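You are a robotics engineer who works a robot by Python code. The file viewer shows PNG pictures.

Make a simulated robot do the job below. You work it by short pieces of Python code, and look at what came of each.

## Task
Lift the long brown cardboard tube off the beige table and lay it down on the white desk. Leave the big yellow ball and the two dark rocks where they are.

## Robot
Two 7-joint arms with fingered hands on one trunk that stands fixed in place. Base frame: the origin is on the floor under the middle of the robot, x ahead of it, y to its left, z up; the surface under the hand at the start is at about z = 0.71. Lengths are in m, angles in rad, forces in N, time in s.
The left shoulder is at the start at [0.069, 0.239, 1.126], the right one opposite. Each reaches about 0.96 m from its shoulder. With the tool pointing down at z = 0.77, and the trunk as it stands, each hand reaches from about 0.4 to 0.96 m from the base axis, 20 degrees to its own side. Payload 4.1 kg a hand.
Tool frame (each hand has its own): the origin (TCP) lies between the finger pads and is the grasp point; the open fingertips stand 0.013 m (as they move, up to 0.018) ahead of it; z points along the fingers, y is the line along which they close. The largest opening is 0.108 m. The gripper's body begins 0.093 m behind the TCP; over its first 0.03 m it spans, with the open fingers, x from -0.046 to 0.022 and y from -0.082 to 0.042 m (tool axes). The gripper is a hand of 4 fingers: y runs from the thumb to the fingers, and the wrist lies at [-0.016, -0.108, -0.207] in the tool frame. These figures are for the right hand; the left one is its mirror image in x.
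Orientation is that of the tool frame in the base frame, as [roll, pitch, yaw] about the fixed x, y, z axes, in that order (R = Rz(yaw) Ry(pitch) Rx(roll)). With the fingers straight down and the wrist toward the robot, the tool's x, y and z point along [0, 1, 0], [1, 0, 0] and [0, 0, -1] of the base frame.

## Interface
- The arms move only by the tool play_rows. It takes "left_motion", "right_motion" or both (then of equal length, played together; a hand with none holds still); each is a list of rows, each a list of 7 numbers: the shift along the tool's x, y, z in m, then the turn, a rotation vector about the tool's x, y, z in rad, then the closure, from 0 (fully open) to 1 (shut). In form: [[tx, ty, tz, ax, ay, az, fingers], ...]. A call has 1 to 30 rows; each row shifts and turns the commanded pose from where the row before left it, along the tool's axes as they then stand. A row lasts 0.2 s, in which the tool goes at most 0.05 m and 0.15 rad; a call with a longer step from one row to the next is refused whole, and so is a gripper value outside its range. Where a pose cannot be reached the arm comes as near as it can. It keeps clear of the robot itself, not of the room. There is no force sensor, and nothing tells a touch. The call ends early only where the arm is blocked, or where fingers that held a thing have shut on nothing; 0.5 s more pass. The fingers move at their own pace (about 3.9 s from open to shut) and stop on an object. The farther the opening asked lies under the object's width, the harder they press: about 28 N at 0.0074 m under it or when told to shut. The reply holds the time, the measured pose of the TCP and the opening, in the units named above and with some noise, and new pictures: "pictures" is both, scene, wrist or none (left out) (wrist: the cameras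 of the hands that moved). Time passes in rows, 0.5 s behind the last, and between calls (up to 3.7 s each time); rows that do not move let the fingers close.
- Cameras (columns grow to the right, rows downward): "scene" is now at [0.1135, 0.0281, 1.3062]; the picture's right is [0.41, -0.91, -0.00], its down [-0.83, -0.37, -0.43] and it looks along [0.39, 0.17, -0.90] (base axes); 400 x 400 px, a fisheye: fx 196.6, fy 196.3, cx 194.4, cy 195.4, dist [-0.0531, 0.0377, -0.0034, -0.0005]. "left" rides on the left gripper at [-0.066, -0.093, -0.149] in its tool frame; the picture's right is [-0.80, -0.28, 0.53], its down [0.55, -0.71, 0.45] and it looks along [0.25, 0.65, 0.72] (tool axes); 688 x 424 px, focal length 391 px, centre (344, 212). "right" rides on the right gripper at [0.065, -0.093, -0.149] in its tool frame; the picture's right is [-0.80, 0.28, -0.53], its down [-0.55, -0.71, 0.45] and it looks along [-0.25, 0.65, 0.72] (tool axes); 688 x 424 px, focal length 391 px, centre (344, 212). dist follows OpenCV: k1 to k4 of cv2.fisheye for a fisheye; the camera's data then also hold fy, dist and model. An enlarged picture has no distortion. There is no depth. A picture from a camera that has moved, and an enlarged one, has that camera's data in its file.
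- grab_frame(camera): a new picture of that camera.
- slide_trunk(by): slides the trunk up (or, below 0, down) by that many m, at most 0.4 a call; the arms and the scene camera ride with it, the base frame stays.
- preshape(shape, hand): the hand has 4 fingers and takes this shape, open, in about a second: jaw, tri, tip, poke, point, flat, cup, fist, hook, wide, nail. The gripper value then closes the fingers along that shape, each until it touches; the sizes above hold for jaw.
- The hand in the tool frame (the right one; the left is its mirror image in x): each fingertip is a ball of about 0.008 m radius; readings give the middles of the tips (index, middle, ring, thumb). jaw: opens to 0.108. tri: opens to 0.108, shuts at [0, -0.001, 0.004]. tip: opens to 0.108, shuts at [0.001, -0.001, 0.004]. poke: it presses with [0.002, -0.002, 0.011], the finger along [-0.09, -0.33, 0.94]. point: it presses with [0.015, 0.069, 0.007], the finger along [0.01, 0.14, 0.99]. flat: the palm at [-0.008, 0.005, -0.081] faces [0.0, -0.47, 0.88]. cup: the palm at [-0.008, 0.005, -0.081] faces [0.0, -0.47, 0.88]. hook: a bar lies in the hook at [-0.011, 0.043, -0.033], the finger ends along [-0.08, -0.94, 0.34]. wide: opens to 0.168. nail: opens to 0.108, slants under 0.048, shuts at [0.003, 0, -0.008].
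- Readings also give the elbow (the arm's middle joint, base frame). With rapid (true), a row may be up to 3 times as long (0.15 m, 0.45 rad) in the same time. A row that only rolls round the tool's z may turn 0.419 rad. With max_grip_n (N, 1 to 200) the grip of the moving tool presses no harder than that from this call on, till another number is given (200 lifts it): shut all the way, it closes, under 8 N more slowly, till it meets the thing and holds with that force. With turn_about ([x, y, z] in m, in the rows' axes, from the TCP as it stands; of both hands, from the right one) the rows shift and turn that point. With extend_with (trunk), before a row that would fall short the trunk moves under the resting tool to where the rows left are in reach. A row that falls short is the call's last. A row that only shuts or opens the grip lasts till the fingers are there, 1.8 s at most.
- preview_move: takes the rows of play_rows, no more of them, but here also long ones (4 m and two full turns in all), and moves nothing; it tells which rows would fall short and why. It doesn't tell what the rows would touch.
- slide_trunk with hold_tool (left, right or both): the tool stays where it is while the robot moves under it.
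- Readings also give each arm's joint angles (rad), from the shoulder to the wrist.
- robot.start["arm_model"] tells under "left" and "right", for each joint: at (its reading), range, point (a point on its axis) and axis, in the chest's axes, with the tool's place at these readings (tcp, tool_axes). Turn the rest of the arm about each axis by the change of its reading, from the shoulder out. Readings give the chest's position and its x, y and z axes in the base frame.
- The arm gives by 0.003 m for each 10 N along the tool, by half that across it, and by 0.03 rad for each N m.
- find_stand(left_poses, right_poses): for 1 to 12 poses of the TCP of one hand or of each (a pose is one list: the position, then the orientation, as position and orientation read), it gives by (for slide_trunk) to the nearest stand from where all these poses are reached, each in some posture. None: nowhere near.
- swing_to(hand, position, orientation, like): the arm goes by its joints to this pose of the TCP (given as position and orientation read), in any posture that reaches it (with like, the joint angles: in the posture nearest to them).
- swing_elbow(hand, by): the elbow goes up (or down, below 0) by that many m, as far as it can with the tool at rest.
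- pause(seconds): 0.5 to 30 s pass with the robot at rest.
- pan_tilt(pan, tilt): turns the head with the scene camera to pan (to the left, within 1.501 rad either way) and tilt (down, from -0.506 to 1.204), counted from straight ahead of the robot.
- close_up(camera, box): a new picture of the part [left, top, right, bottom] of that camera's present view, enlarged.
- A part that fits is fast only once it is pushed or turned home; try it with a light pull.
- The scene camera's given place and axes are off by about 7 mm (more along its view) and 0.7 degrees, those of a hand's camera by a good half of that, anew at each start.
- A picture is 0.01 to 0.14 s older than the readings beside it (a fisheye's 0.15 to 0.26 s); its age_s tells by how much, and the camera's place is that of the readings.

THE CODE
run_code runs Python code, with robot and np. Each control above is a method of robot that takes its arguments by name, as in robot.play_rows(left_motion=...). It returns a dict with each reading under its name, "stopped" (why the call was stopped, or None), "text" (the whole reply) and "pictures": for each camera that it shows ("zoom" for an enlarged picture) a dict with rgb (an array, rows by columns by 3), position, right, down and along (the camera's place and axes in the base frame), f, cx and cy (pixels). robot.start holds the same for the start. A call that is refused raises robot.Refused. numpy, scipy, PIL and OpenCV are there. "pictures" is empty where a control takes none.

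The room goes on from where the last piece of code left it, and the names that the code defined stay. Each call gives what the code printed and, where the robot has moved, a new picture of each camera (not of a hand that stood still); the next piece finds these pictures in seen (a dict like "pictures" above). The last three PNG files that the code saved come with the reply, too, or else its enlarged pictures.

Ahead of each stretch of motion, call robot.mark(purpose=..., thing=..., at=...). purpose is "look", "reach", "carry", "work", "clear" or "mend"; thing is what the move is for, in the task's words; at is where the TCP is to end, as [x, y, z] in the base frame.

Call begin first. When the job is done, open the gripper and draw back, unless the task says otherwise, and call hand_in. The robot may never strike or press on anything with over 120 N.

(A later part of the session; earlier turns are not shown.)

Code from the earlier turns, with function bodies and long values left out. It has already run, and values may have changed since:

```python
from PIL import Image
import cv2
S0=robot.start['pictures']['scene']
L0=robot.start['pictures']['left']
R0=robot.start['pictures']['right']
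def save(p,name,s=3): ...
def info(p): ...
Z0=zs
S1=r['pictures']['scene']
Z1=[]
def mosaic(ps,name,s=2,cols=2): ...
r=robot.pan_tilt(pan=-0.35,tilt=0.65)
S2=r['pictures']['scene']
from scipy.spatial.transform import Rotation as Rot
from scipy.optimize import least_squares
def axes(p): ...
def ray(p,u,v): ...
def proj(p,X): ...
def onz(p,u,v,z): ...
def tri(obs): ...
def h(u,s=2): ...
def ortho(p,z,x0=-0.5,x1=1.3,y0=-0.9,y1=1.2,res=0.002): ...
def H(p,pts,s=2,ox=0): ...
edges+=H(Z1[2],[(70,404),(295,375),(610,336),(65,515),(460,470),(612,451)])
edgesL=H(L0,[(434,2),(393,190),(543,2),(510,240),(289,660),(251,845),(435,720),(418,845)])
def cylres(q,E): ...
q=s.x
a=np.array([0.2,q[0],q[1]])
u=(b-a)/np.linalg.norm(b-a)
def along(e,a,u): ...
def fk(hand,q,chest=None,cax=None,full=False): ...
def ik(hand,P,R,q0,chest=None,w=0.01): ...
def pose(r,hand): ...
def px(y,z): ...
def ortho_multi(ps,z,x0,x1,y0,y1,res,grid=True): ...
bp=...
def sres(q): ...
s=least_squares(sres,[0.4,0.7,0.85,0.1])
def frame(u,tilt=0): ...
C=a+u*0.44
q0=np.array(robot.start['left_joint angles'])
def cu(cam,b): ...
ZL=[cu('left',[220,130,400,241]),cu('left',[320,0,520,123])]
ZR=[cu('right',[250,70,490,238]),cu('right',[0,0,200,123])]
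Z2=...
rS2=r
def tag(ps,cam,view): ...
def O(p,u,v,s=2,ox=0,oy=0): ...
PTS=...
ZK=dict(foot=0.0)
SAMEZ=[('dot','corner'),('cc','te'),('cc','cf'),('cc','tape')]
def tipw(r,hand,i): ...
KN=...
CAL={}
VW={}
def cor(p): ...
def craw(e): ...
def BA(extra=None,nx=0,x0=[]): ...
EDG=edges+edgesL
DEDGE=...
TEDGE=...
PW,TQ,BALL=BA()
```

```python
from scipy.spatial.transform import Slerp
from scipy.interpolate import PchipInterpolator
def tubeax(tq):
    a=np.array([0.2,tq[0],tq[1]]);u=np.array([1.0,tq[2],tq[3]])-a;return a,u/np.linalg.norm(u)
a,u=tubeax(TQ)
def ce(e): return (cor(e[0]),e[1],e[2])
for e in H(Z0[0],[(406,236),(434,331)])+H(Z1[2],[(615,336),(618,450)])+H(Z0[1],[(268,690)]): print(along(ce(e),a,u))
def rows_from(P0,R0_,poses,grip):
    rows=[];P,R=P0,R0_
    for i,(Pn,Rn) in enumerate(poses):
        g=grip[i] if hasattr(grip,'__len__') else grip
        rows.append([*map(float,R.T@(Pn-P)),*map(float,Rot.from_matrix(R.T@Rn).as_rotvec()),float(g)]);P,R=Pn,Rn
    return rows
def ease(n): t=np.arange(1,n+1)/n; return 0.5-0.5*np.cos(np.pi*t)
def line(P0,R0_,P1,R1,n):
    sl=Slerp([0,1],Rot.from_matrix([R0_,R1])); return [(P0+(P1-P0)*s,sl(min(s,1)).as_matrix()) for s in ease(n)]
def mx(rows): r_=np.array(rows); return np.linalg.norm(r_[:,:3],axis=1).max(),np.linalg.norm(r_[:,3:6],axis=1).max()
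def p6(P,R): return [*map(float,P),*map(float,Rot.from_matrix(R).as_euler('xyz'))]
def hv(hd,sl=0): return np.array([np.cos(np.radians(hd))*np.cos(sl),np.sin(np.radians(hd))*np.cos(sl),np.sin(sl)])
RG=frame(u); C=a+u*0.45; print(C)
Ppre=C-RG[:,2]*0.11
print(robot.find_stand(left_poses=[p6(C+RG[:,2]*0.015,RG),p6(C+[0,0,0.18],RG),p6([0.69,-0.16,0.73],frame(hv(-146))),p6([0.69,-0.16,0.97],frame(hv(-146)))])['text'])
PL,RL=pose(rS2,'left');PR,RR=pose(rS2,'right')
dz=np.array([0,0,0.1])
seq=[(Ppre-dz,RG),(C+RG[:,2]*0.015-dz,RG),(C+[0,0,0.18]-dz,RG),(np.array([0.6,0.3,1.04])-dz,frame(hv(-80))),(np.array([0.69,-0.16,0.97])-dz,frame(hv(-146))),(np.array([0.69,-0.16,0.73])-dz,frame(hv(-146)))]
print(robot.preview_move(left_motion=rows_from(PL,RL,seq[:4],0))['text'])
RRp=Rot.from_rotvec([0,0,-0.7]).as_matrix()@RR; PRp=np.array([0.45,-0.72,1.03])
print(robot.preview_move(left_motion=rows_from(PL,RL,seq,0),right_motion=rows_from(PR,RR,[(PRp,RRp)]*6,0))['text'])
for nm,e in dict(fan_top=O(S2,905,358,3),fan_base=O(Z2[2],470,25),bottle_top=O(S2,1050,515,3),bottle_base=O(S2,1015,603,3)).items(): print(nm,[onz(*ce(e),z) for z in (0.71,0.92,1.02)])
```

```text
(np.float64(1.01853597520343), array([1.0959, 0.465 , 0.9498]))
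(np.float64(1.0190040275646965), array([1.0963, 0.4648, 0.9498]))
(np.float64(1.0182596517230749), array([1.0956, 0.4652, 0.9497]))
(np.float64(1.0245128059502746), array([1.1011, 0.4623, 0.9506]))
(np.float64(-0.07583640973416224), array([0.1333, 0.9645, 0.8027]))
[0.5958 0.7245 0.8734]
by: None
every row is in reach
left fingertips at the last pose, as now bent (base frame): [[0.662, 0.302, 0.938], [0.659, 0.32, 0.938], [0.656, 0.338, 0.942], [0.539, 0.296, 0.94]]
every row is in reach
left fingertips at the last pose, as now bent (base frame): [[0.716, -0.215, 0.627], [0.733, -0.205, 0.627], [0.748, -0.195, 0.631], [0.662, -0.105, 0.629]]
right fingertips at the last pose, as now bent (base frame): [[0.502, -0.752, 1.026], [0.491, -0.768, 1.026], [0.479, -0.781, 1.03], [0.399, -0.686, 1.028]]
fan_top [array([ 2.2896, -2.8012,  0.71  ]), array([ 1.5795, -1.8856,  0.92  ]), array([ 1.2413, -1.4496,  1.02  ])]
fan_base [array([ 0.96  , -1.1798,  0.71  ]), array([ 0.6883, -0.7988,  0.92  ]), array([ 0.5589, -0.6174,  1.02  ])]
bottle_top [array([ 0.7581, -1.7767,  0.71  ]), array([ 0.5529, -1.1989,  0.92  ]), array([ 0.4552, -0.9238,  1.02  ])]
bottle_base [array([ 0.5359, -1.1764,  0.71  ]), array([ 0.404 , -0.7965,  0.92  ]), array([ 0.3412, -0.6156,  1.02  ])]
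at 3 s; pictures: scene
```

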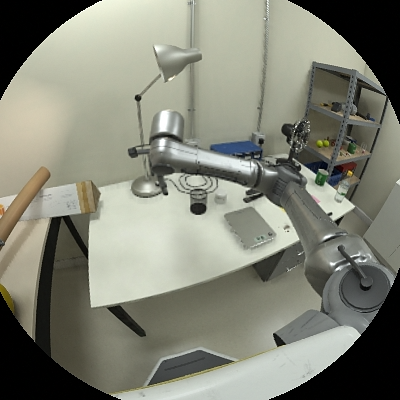

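```python
robot.mark(purpose='reach',thing='long brown cardboard tube',at=[float(v) for v in C])
r=robot.slide_trunk(by=0.1); print(r['stopped'],r['left_position'],r['right_position'],r['chest position'])
S3=robot.grab_frame(camera='scene')['pictures']['scene']
r=robot.pan_tilt(pan=1.1,tilt=0.8)
S4=r['pictures']['scene']
PL,RL=pose(r,'left');PR,RR=pose(r,'right')
n=20
lm=rows_from(PL,RL,line(PL,RL,Ppre,RG,n),0); rm=rows_from(PR,RR,line(PR,RR,np.array([0.46,-0.68,1.13]),RRp,n),0); print(mx(lm),mx(rm))
pv=robot.preview_move(left_motion=lm,right_motion=rm)['text'];print(pv)
assert 'every row is in reach' in pv
r=robot.play_rows(left_motion=lm,right_motion=rm,pictures='both'); print(r['text'])
r5=r;S5=r['pictures']['scene'];L5=r['pictures']['left'];save(S5,'a.png');save(L5,'b.png',2)
```

```text
None [0.4733, 0.4603, 1.1073] [0.6657, -0.1039, 1.0995] [0.0047, 0.0026, 1.2249]
(np.float64(0.02487842050772698), np.float64(0.08590668030148266)) (np.float64(0.04794331312738637), np.float64(0.05475206276408097))
every row is in reach
left fingertips at the last pose, as now bent (base frame): [[0.619, 0.78, 0.983], [0.603, 0.79, 0.98], [0.586, 0.798, 0.982], [0.548, 0.679, 0.982]]
right fingertips at the last pose, as now bent (base frame): [[0.511, -0.714, 1.125], [0.5, -0.729, 1.125], [0.488, -0.743, 1.129], [0.407, -0.648, 1.127]]
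t: 12.2
left_position: [0.5851, 0.73, 0.9845]
left_orientation: [3.139, 0.133, 2.66]
left_finger_gap: 0.1077
left_shape: jaw
left_fingertips: [[-0.0097, 0.0622, 0.0046], [0.0099, 0.0619, 0.003], [0.0277, 0.0619, -0.0005], [0.0066, -0.06, 0.0018]]
left_joint angles: [0.262, 1.194, -0.038, 1.539, 0.658, -1.391, 1.19]
left_elbow: [0.1671, 0.5887, 1.0995]
right_position: [0.4574, -0.6805, 1.1293]
right_orientation: [-3.141, 0.004, 0.873]
right_finger_gap: 0.1081
right_shape: jaw
right_fingertips: [[0.009, 0.0614, 0.0033], [-0.0095, 0.0617, 0.0046], [-0.0277, 0.0628, 0.0001], [-0.0067, -0.061, 0.0021]]
right_joint angles: [0.358, 2.286, -0.808, 2.026, 1.407, -0.614, 1.192]
right_elbow: [0.0525, -0.5421, 1.4617]
left joints allow a turn about the tool's z of: [1.92, -1.571]
right joints allow a turn about the tool's z of: [1.222, -2.443]
trunk travel left (down, up): [-0.732, 0.208]
chest position: [0.0029, -0.001, 1.2252]
chest axes: [[1.0, 0.0, -0.0024], [0.0, 1.0, -0.0002], [0.0024, 0.0002, 1.0]]
head pan, tilt: [1.101, 0.801]
at 12 s; pictures: scene, right, left, a.png, b.png
```

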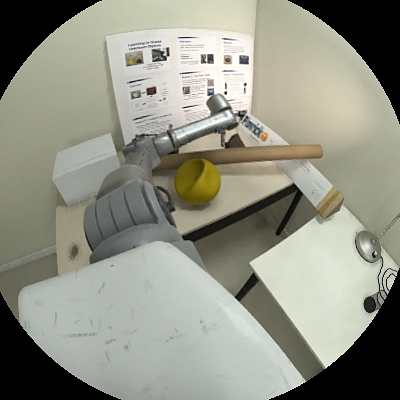

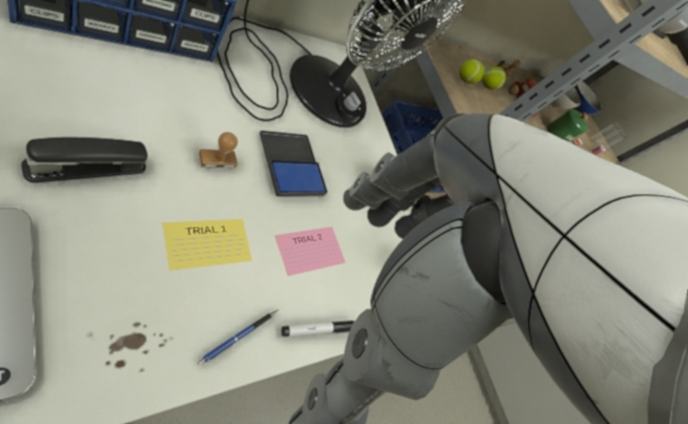

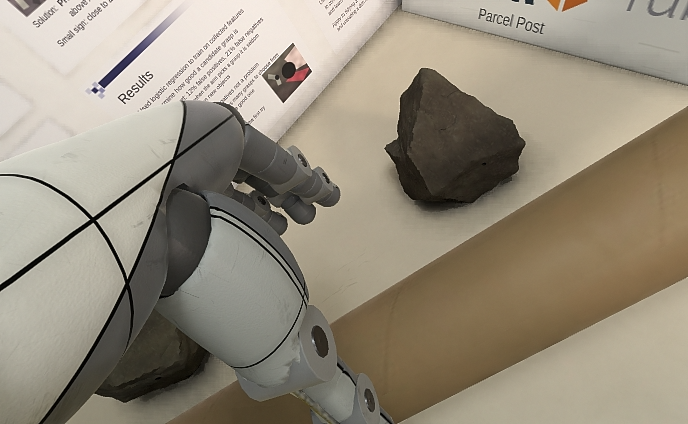

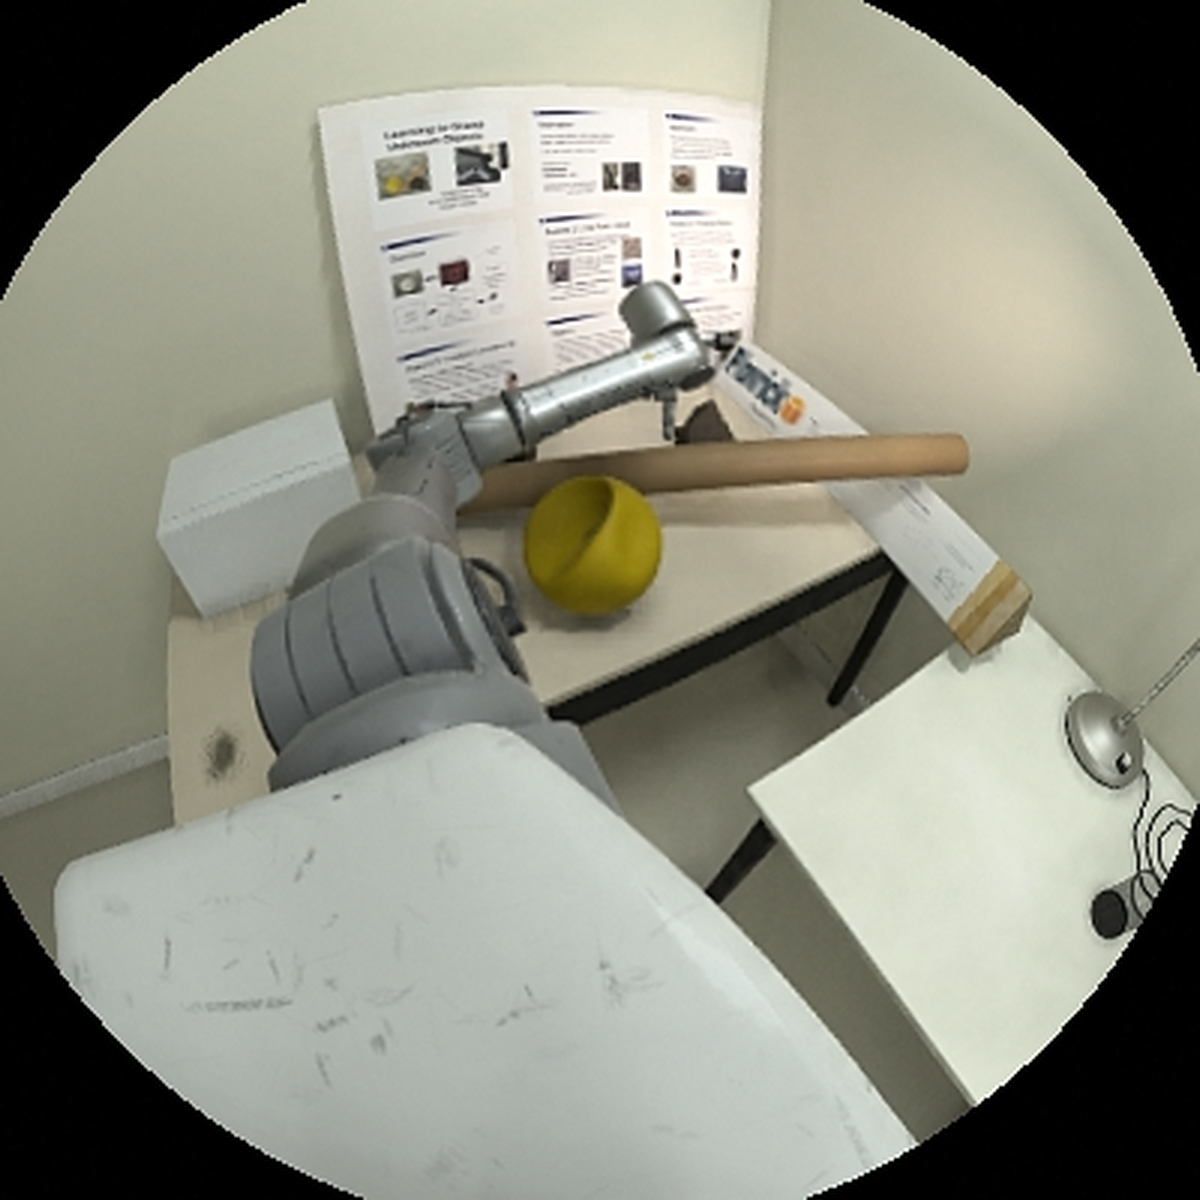

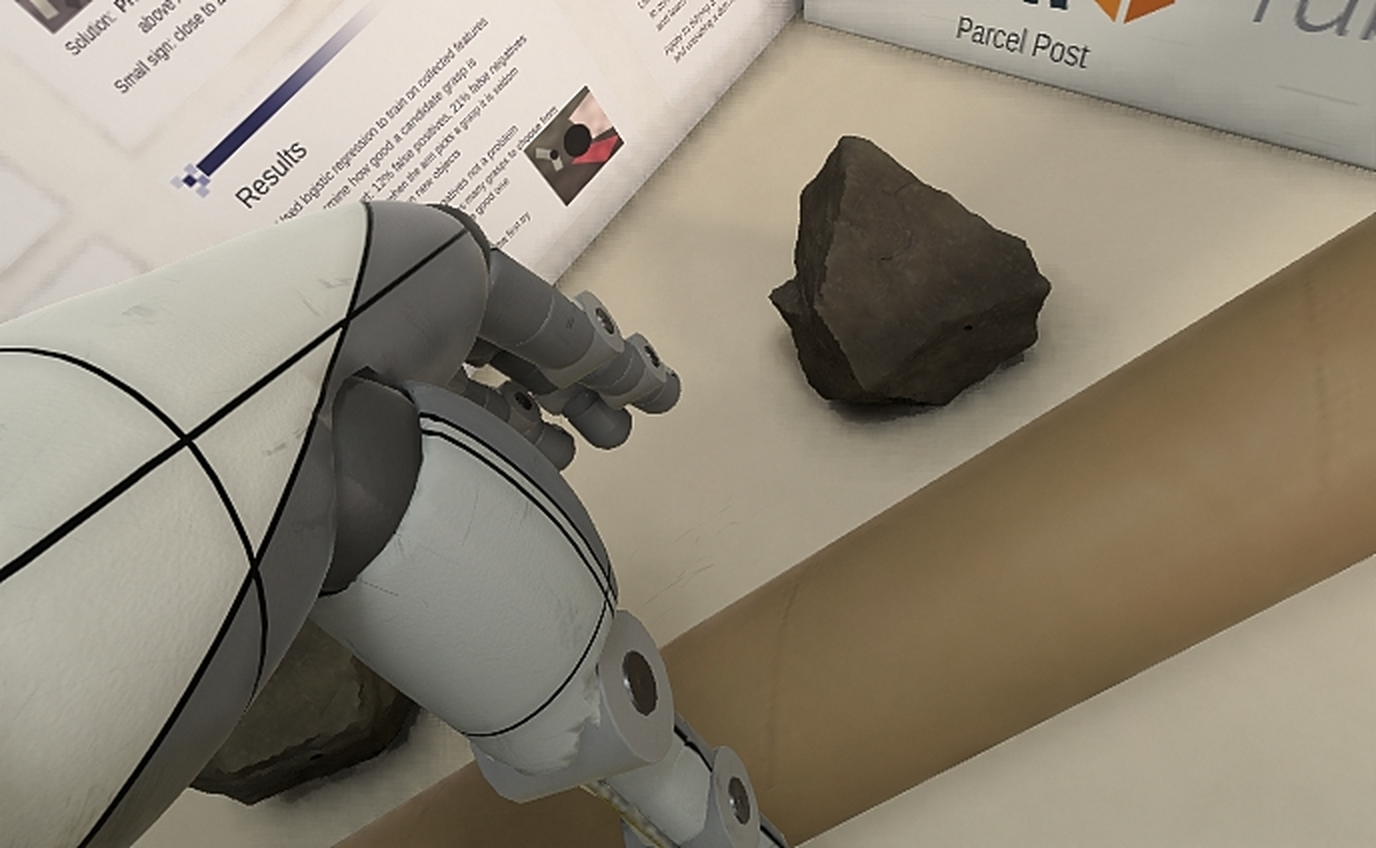

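```python
R5=r5['pictures']['right']
Z5=[cu('scene',[105,125,175,195]),cu('scene',[190,110,260,180]),cu('scene',[260,120,330,190]),cu('scene',[160,145,230,215])]
L5b=robot.grab_frame(camera='left')['pictures']['left']
tag([S5]+Z5,'scene','s5');tag([L5],'left','l5');tag([L5b],'left','l5b');tag([S4],'scene','s4');tag([S3],'scene','s3');tag([R5],'right','r5')
def drawtube(p,a,u,ts,s=2,rad=0.04,crop=None):
    im=cv2.resize(p['rgb'],None,fx=s,fy=s,interpolation=cv2.INTER_CUBIC);F=frame(u);th=np.linspace(0,2*np.pi,50)
    for t in ts:
        X=a+u*t+rad*(np.cos(th)[:,None]*F[:,1]+np.sin(th)[:,None]*F[:,2]);uv=(proj(cor(p),X)+.5)*s-.5
        if np.abs(uv).max()<1e4: cv2.polylines(im,[np.round(uv*16).astype(np.int32)],True,(255,0,0),1,cv2.LINE_AA,4)
    return im if crop is None else im[crop[1]*s:crop[3]*s,crop[0]*s:crop[2]*s]
ts=[-0.2,-0.1,0,0.45,1.02]
Image.fromarray(np.hstack([drawtube(Z5[0],a,u,ts),drawtube(Z5[1],a,u,ts)])).save('a.png')
Image.fromarray(np.hstack([drawtube(Z5[2],a,u,ts),drawtube(Z5[3],a,u,ts)])).save('b.png')
Image.fromarray(np.hstack([drawtube(S4,a,u,ts,8,crop=[90,110,190,210]),drawtube(S3,a,u,ts,8,crop=[0,110,100,210])])).save('c.png')
```

```text
at 12 s; pictures: a.png, b.png, c.png
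```

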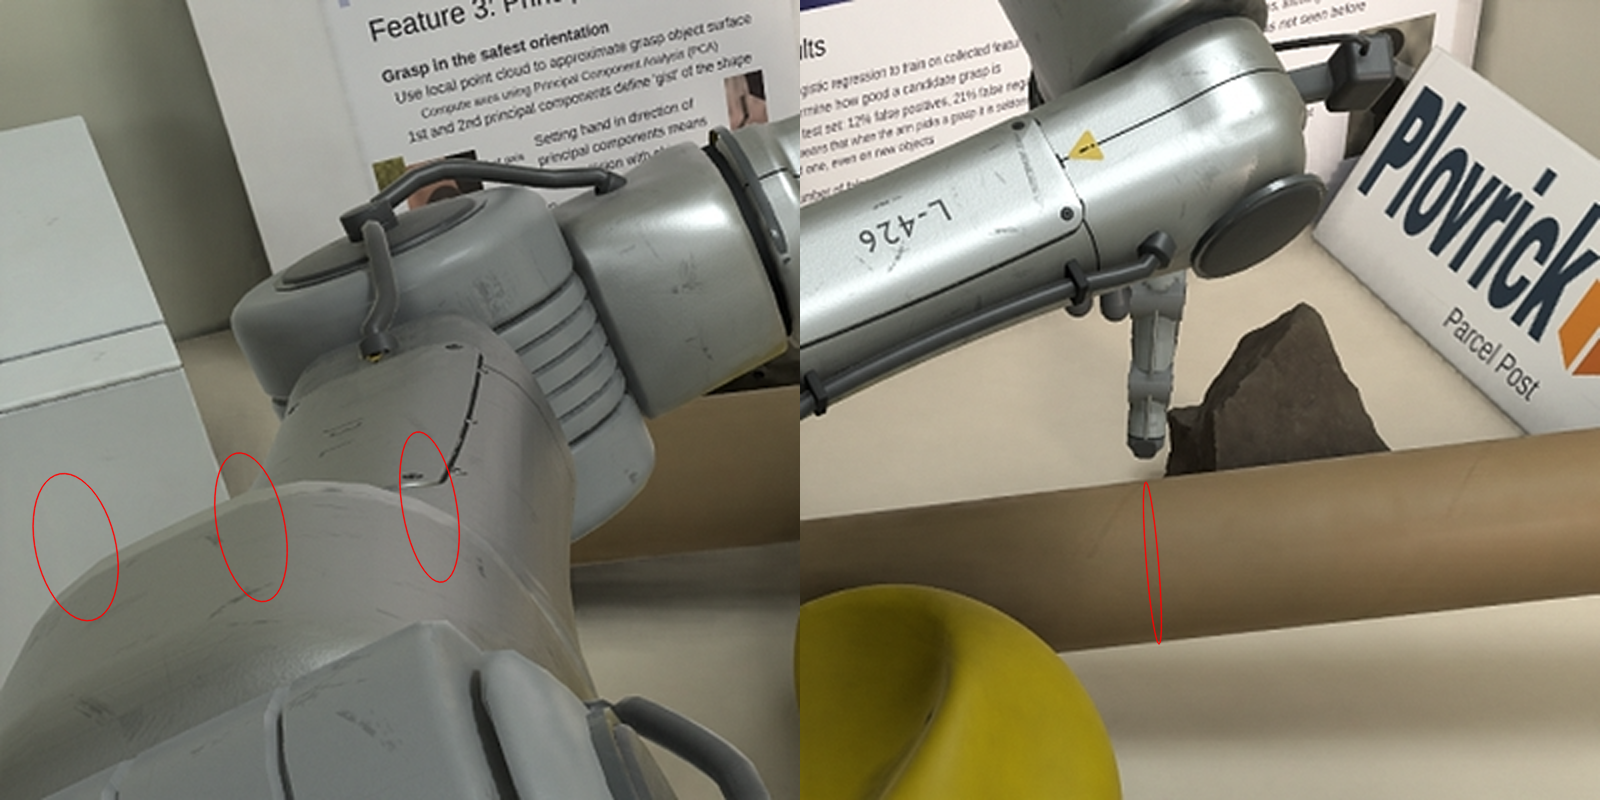

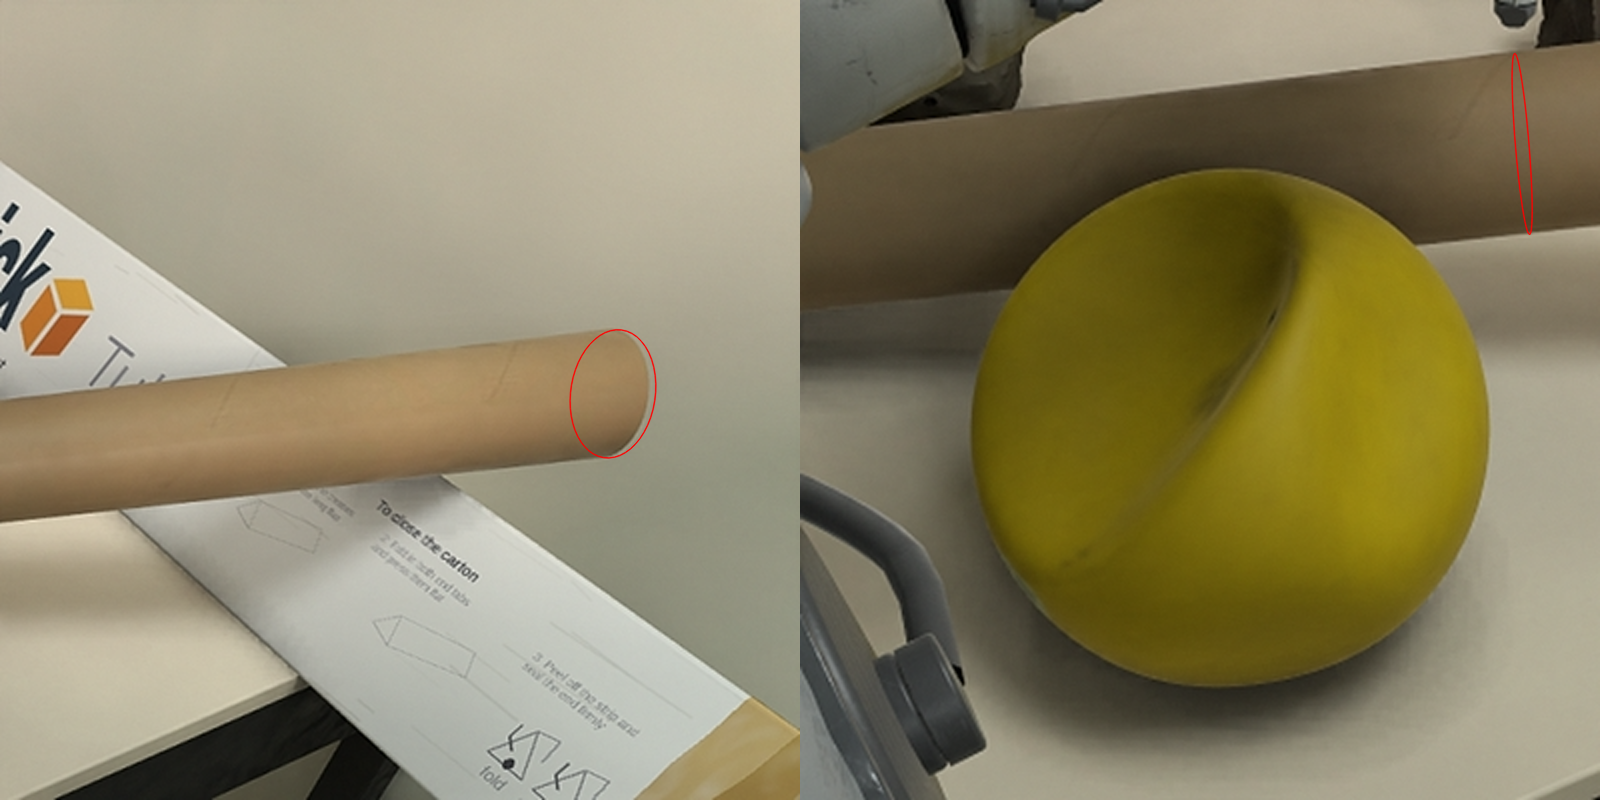

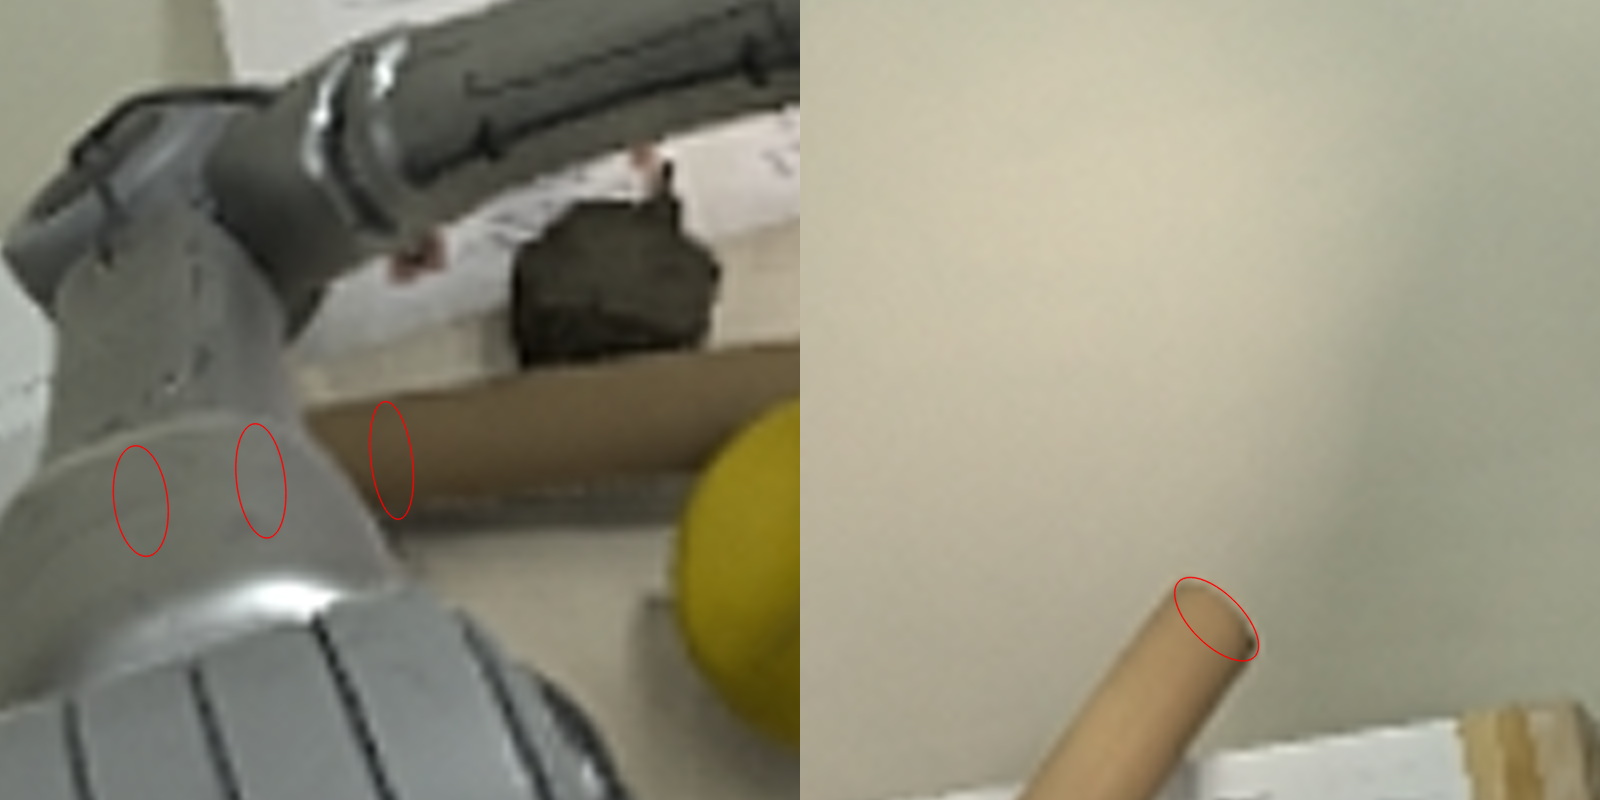

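```python
Z5+=[cu('scene',[112,153,138,179])];tag(Z5,'scene','s5')
ts=[-0.1,-0.075,-0.05]
Image.fromarray(np.hstack([drawtube(Z5[4],a,u,ts),drawtube(Z0[1],a,u,ts,8,crop=[100,290,200,390])])).save('a.png')
Image.fromarray(np.hstack([drawtube(Z1[0],a,u,ts,4,crop=[50,130,250,330]),drawtube(S4,a,u,ts,20,crop=[110,150,150,190])])).save('b.png')
EDG=edges+edgesL+H(L5,[(665,646),(1000,440),(1372,215),(333,846),(470,764),(800,845),(1100,692),(1372,555)])+H(Z5[1],[(803,519),(1150,480),(1595,428),(1065,652),(1595,595)],ox=800)+H(Z5[2],[(3,401),(300,365),(605,330),(3,521),(445,475),(605,457)])+H(Z5[3],[(875,126),(1300,77),(805,309),(1005,289),(1430,244)],ox=800)
bp=bp+H(Z5[3],[(972,425),(1230,168),(1489,425),(1230,687),(1047,245),(1413,245),(1412,610),(1048,610)],ox=800)
PTS['fold'].append(O(Z5[2],510,764));PTS['te'].append(O(Z5[2],299,675));PTS['corner'].append(O(S5,749,790,3))
PTS['logo']=[O(Z0[0],131,400),O(Z1[2],84,391),O(Z5[2],32,356),O(L5,1123,24)];PTS['logo']=PTS['logo'][1:]
KN+=[(tipw(r5,'left',3),O(Z5[1],347,434),0.0015)]
PW,TQ,BALL=BA();a,u=tubeax(TQ);print(a,u)
for e in H(Z0[0],[(406,236),(434,331)])+H(Z1[2],[(615,336),(618,450)])+H(Z5[2],[(611,330),(604,457)]): print(along(ce(e),a,u))
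Image.fromarray(drawtube(L5b,a,u,[0.35,0.45,0.55,0.65])).save('c.png')
```

```text
rms 0.5482776939711617 5.6186246563664595
{'scene': array([-0.0018,  0.0119,  0.0065, -0.0029,  0.0027, -0.0076]), 'left': array([-0.0014,  0.0063, -0.0047,  0.0015,  0.0003, -0.0013]), 'right': array([-0.0001, -0.0018, -0.0005,  0.0021,  0.0002, -0.0028])}
{'cc': array([0.8953, 0.1945, 0.7595]), 'cf': array([1.0497, 0.1712, 0.7594]), 'te': array([0.9408, 0.4794, 0.7592]), 'fold': array([0.9396, 0.3362, 0.7995]), 'tape': array([0.9092, 0.2764, 0.7602]), 'dot': array([1.0937, 0.0066, 0.7072]), 'stem': array([ 1.1016, -0.1061,  0.7632]), 'foot': array([ 0.4666,  0.2177, -0.0001]), 'corner': array([0.4355, 0.2485, 0.7072]), 'logo': array([1.0238, 0.8611, 0.7968])}
tube [0.9379 0.8073 0.5218 0.9302 0.0403] ball [0.4041 0.6437 0.845  0.1042] [0.2489 0.2485 0.4813 0.4804]
[0.2    0.9379 0.8073] [ 0.879  -0.4572  0.135 ]
(np.float64(1.027337539225883), array([1.1031, 0.4682, 0.946 ]))
(np.float64(1.0277572186158077), array([1.1034, 0.468 , 0.946 ]))
(np.float64(1.0270029011705062), array([1.1028, 0.4683, 0.9459]))
(np.float64(1.0333088307733445), array([1.1083, 0.4654, 0.9468]))
(np.float64(1.0276270574647777), array([1.1033, 0.468 , 0.946 ]))
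(np.float64(1.025585681959657), array([1.1015, 0.469 , 0.9457]))
at 12 s; pictures: a.png, b.png, c.png
```

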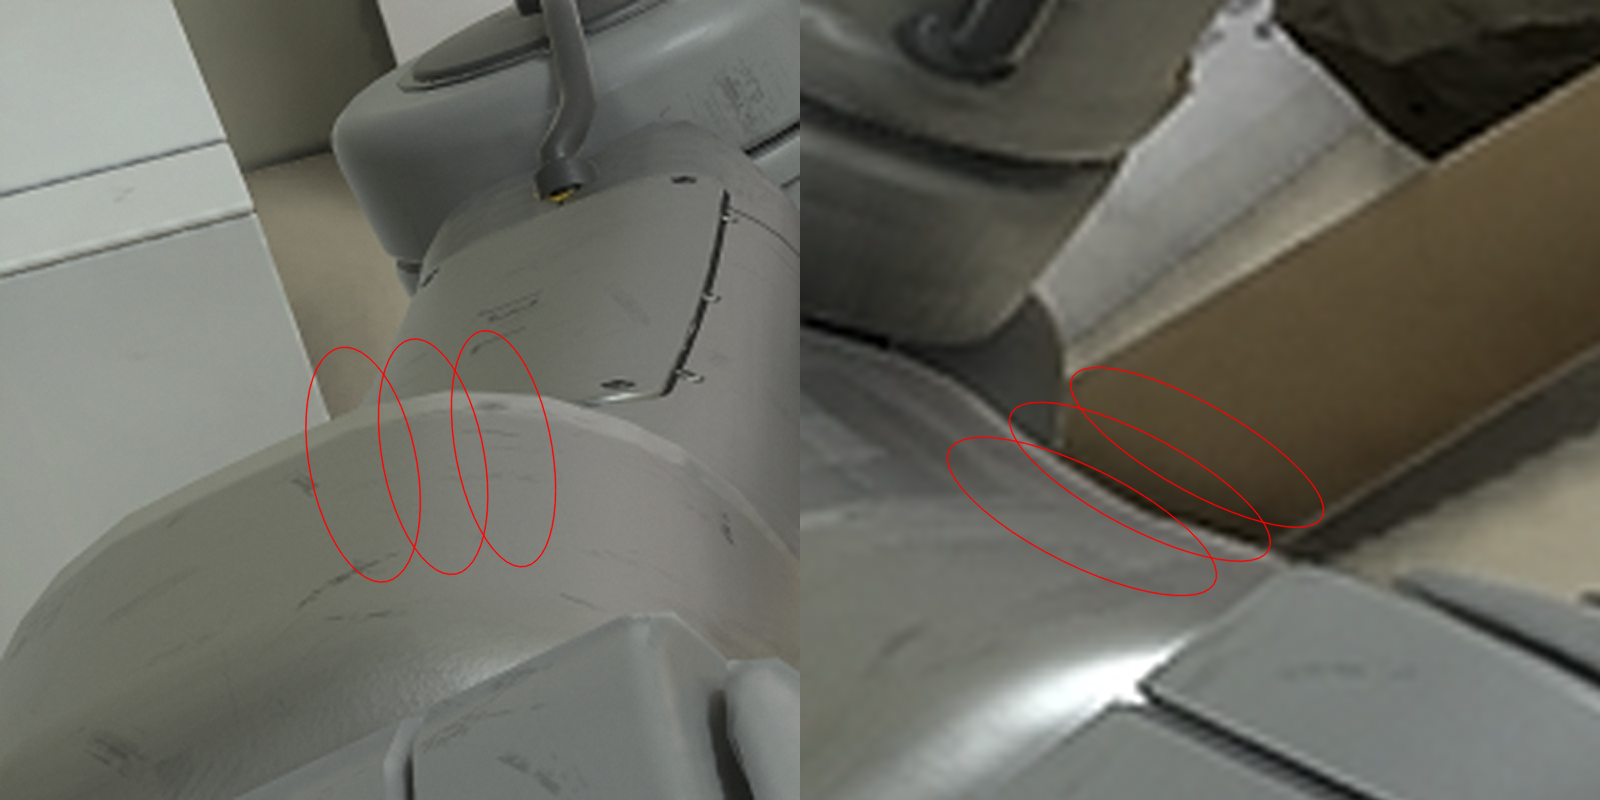

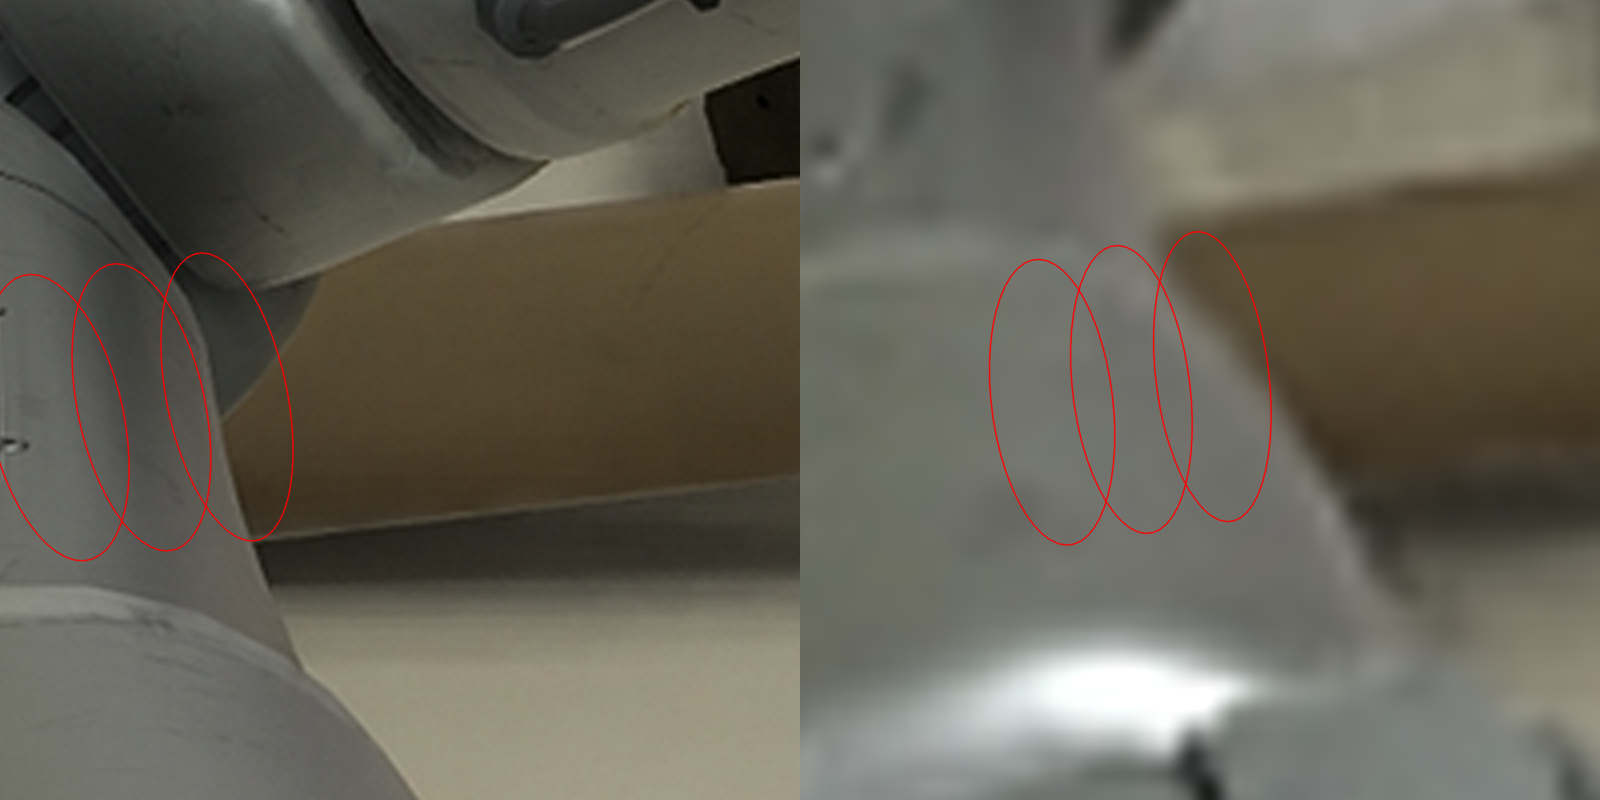

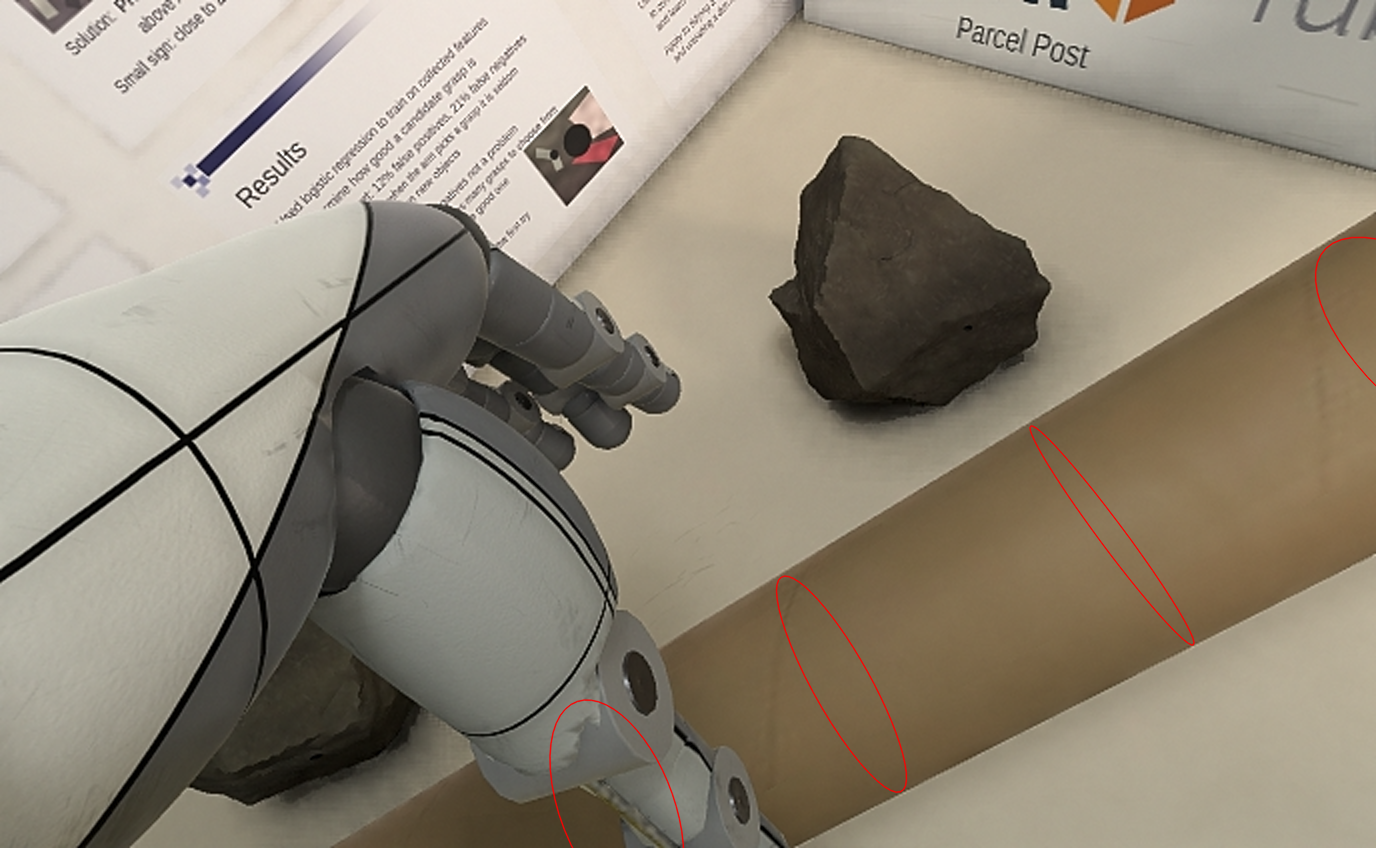

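```python
RG=frame(u); C=a+u*0.475; PG=C-RG[:,0]*0.006+RG[:,2]*0.013; print(PG)
robot.mark(purpose='reach',thing='long brown cardboard tube',at=[float(v) for v in PG])
# commanded pose so far is (Ppre, old frame); the measured one agrees within 3 mm
PL,RL=pose(r5,'left'); print(PL-Ppre)
n=9; ps=line(PL,RL,PG,RG,n); d=RG.T@(PG-PL); e=ease(n); el=np.minimum(1,e*1.8)
ps=[(PL+RG@np.array([d[0]*el[i],d[1]*el[i],d[2]*e[i]]),ps[i][1]) for i in range(n)]
r=robot.play_rows(left_motion=rows_from(PL,RL,ps,0),pictures='both'); print(r['text'])
r6=r;L6=r['pictures']['left'];tag([L6],'left','l6');Z6=[cu('scene',[190,125,250,185])];tag(Z6,'scene','s6')
PL,RL=pose(r,'left');print('tube middle in tool',RL.T@(C-PL),RL.T@u)
Image.fromarray(drawtube(L6,a,u,[0.475,0.55,0.65])).save('a.png');Image.fromarray(drawtube(Z6[0],a,u,[0.475,0.55])).save('b.png')
```

```text
[0.6244 0.7172 0.8594]
[ 0.0024 -0.0013  0.0021]
t: 14.9
left_position: [0.6231, 0.7163, 0.8595]
left_orientation: [3.139, 0.133, 2.66]
left_finger_gap: 0.1077
left_shape: jaw
left_fingertips: [[-0.0097, 0.0622, 0.0046], [0.0099, 0.0619, 0.003], [0.0277, 0.0619, -0.0005], [0.0066, -0.06, 0.0018]]
left_joint angles: [0.333, 1.016, -0.208, 1.312, 0.494, -1.185, 1.225]
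left_elbow: [0.2025, 0.5542, 1.0447]
right_position: [0.4575, -0.6806, 1.1292]
right_orientation: [-3.141, 0.004, 0.873]
right_finger_gap: 0.1081
right_shape: jaw
right_fingertips: [[0.009, 0.0614, 0.0033], [-0.0095, 0.0617, 0.0046], [-0.0277, 0.0628, 0.0001], [-0.0067, -0.061, 0.0021]]
right_joint angles: [0.358, 2.288, -0.808, 2.026, 1.407, -0.614, 1.19]
right_elbow: [0.0525, -0.5421, 1.4617]
left joints allow a turn about the tool's z of: [1.571, -1.222]
trunk travel left (down, up): [-0.732, 0.208]
chest position: [0.0032, -0.0012, 1.225]
chest axes: [[1.0, 0.0, -0.0026], [0.0, 1.0, -0.0001], [0.0026, 0.0001, 1.0]]
head pan, tilt: [1.101, 0.801]
tube middle in tool [ 0.0053  0.0014 -0.0127] [-1.      0.0019 -0.0024]
at 15 s; pictures: scene, left, a.png, b.png
```

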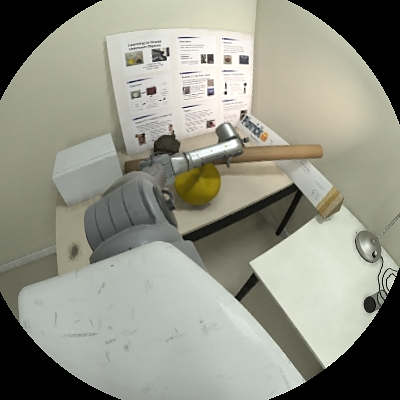

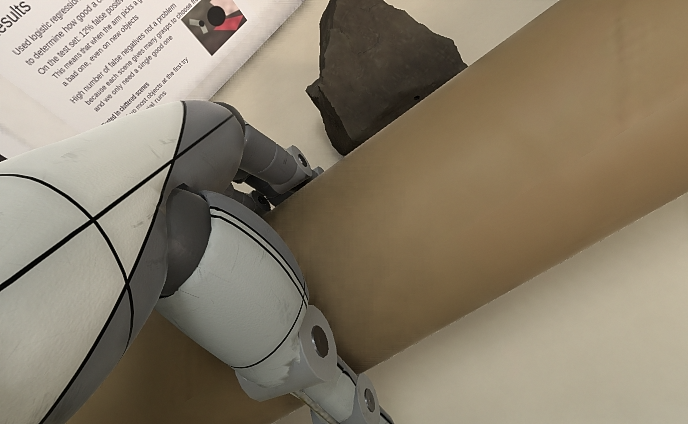

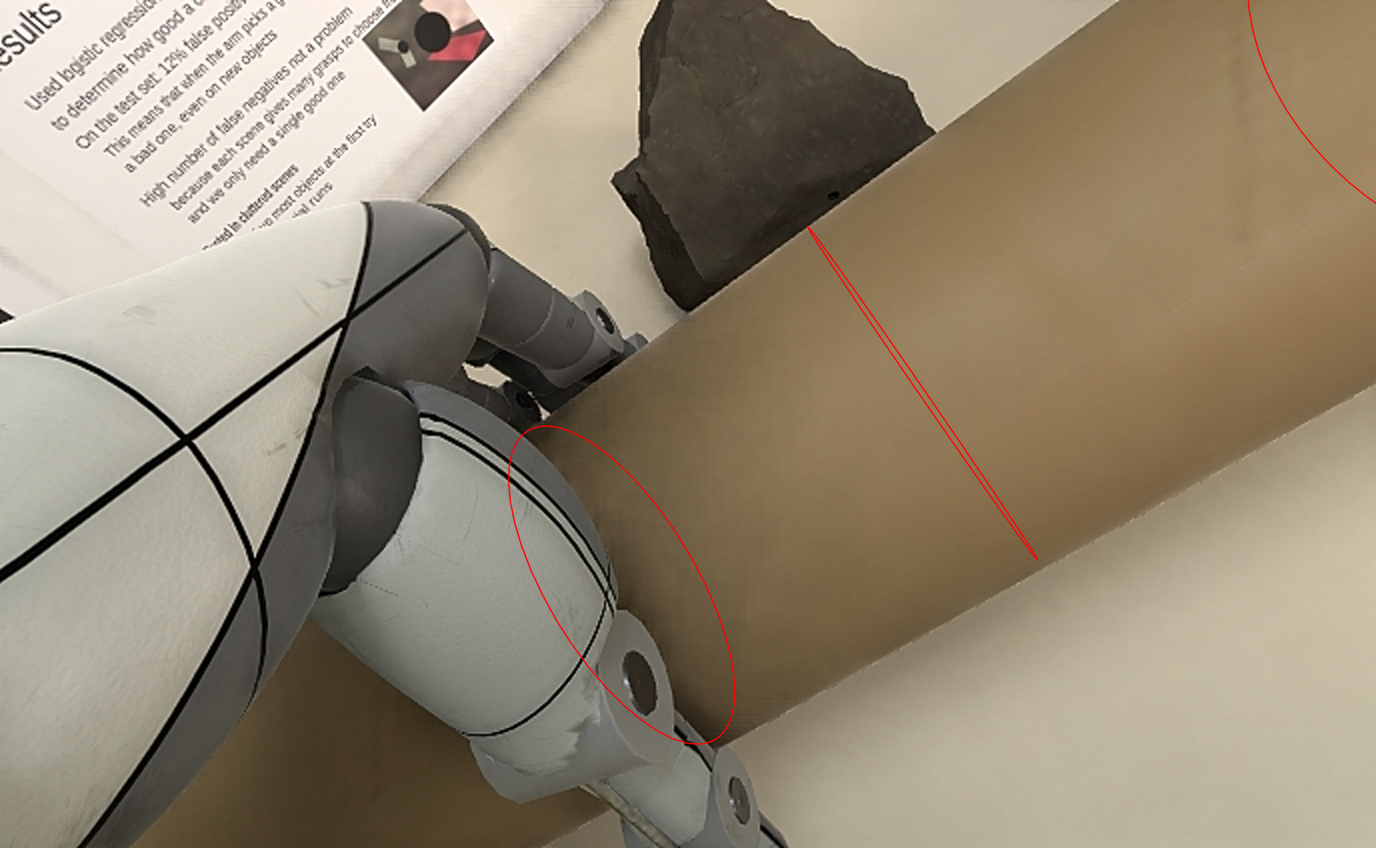

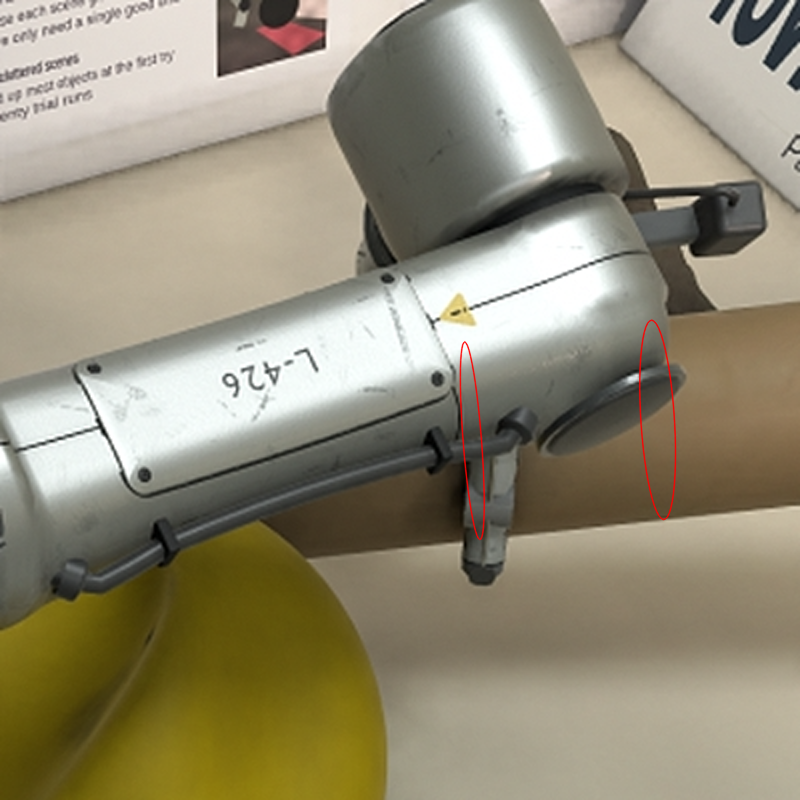

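```python
Z6+=[cu('scene',[112,150,142,180]),cu('scene',[140,120,200,180])];tag(Z6,'scene','s6')
Image.fromarray(np.hstack([drawtube(Z6[1],a,u,[-0.077]),drawtube(Z6[2],a,u,[])])).save('a.png')
```

```text
at 15 s; pictures: a.png
```

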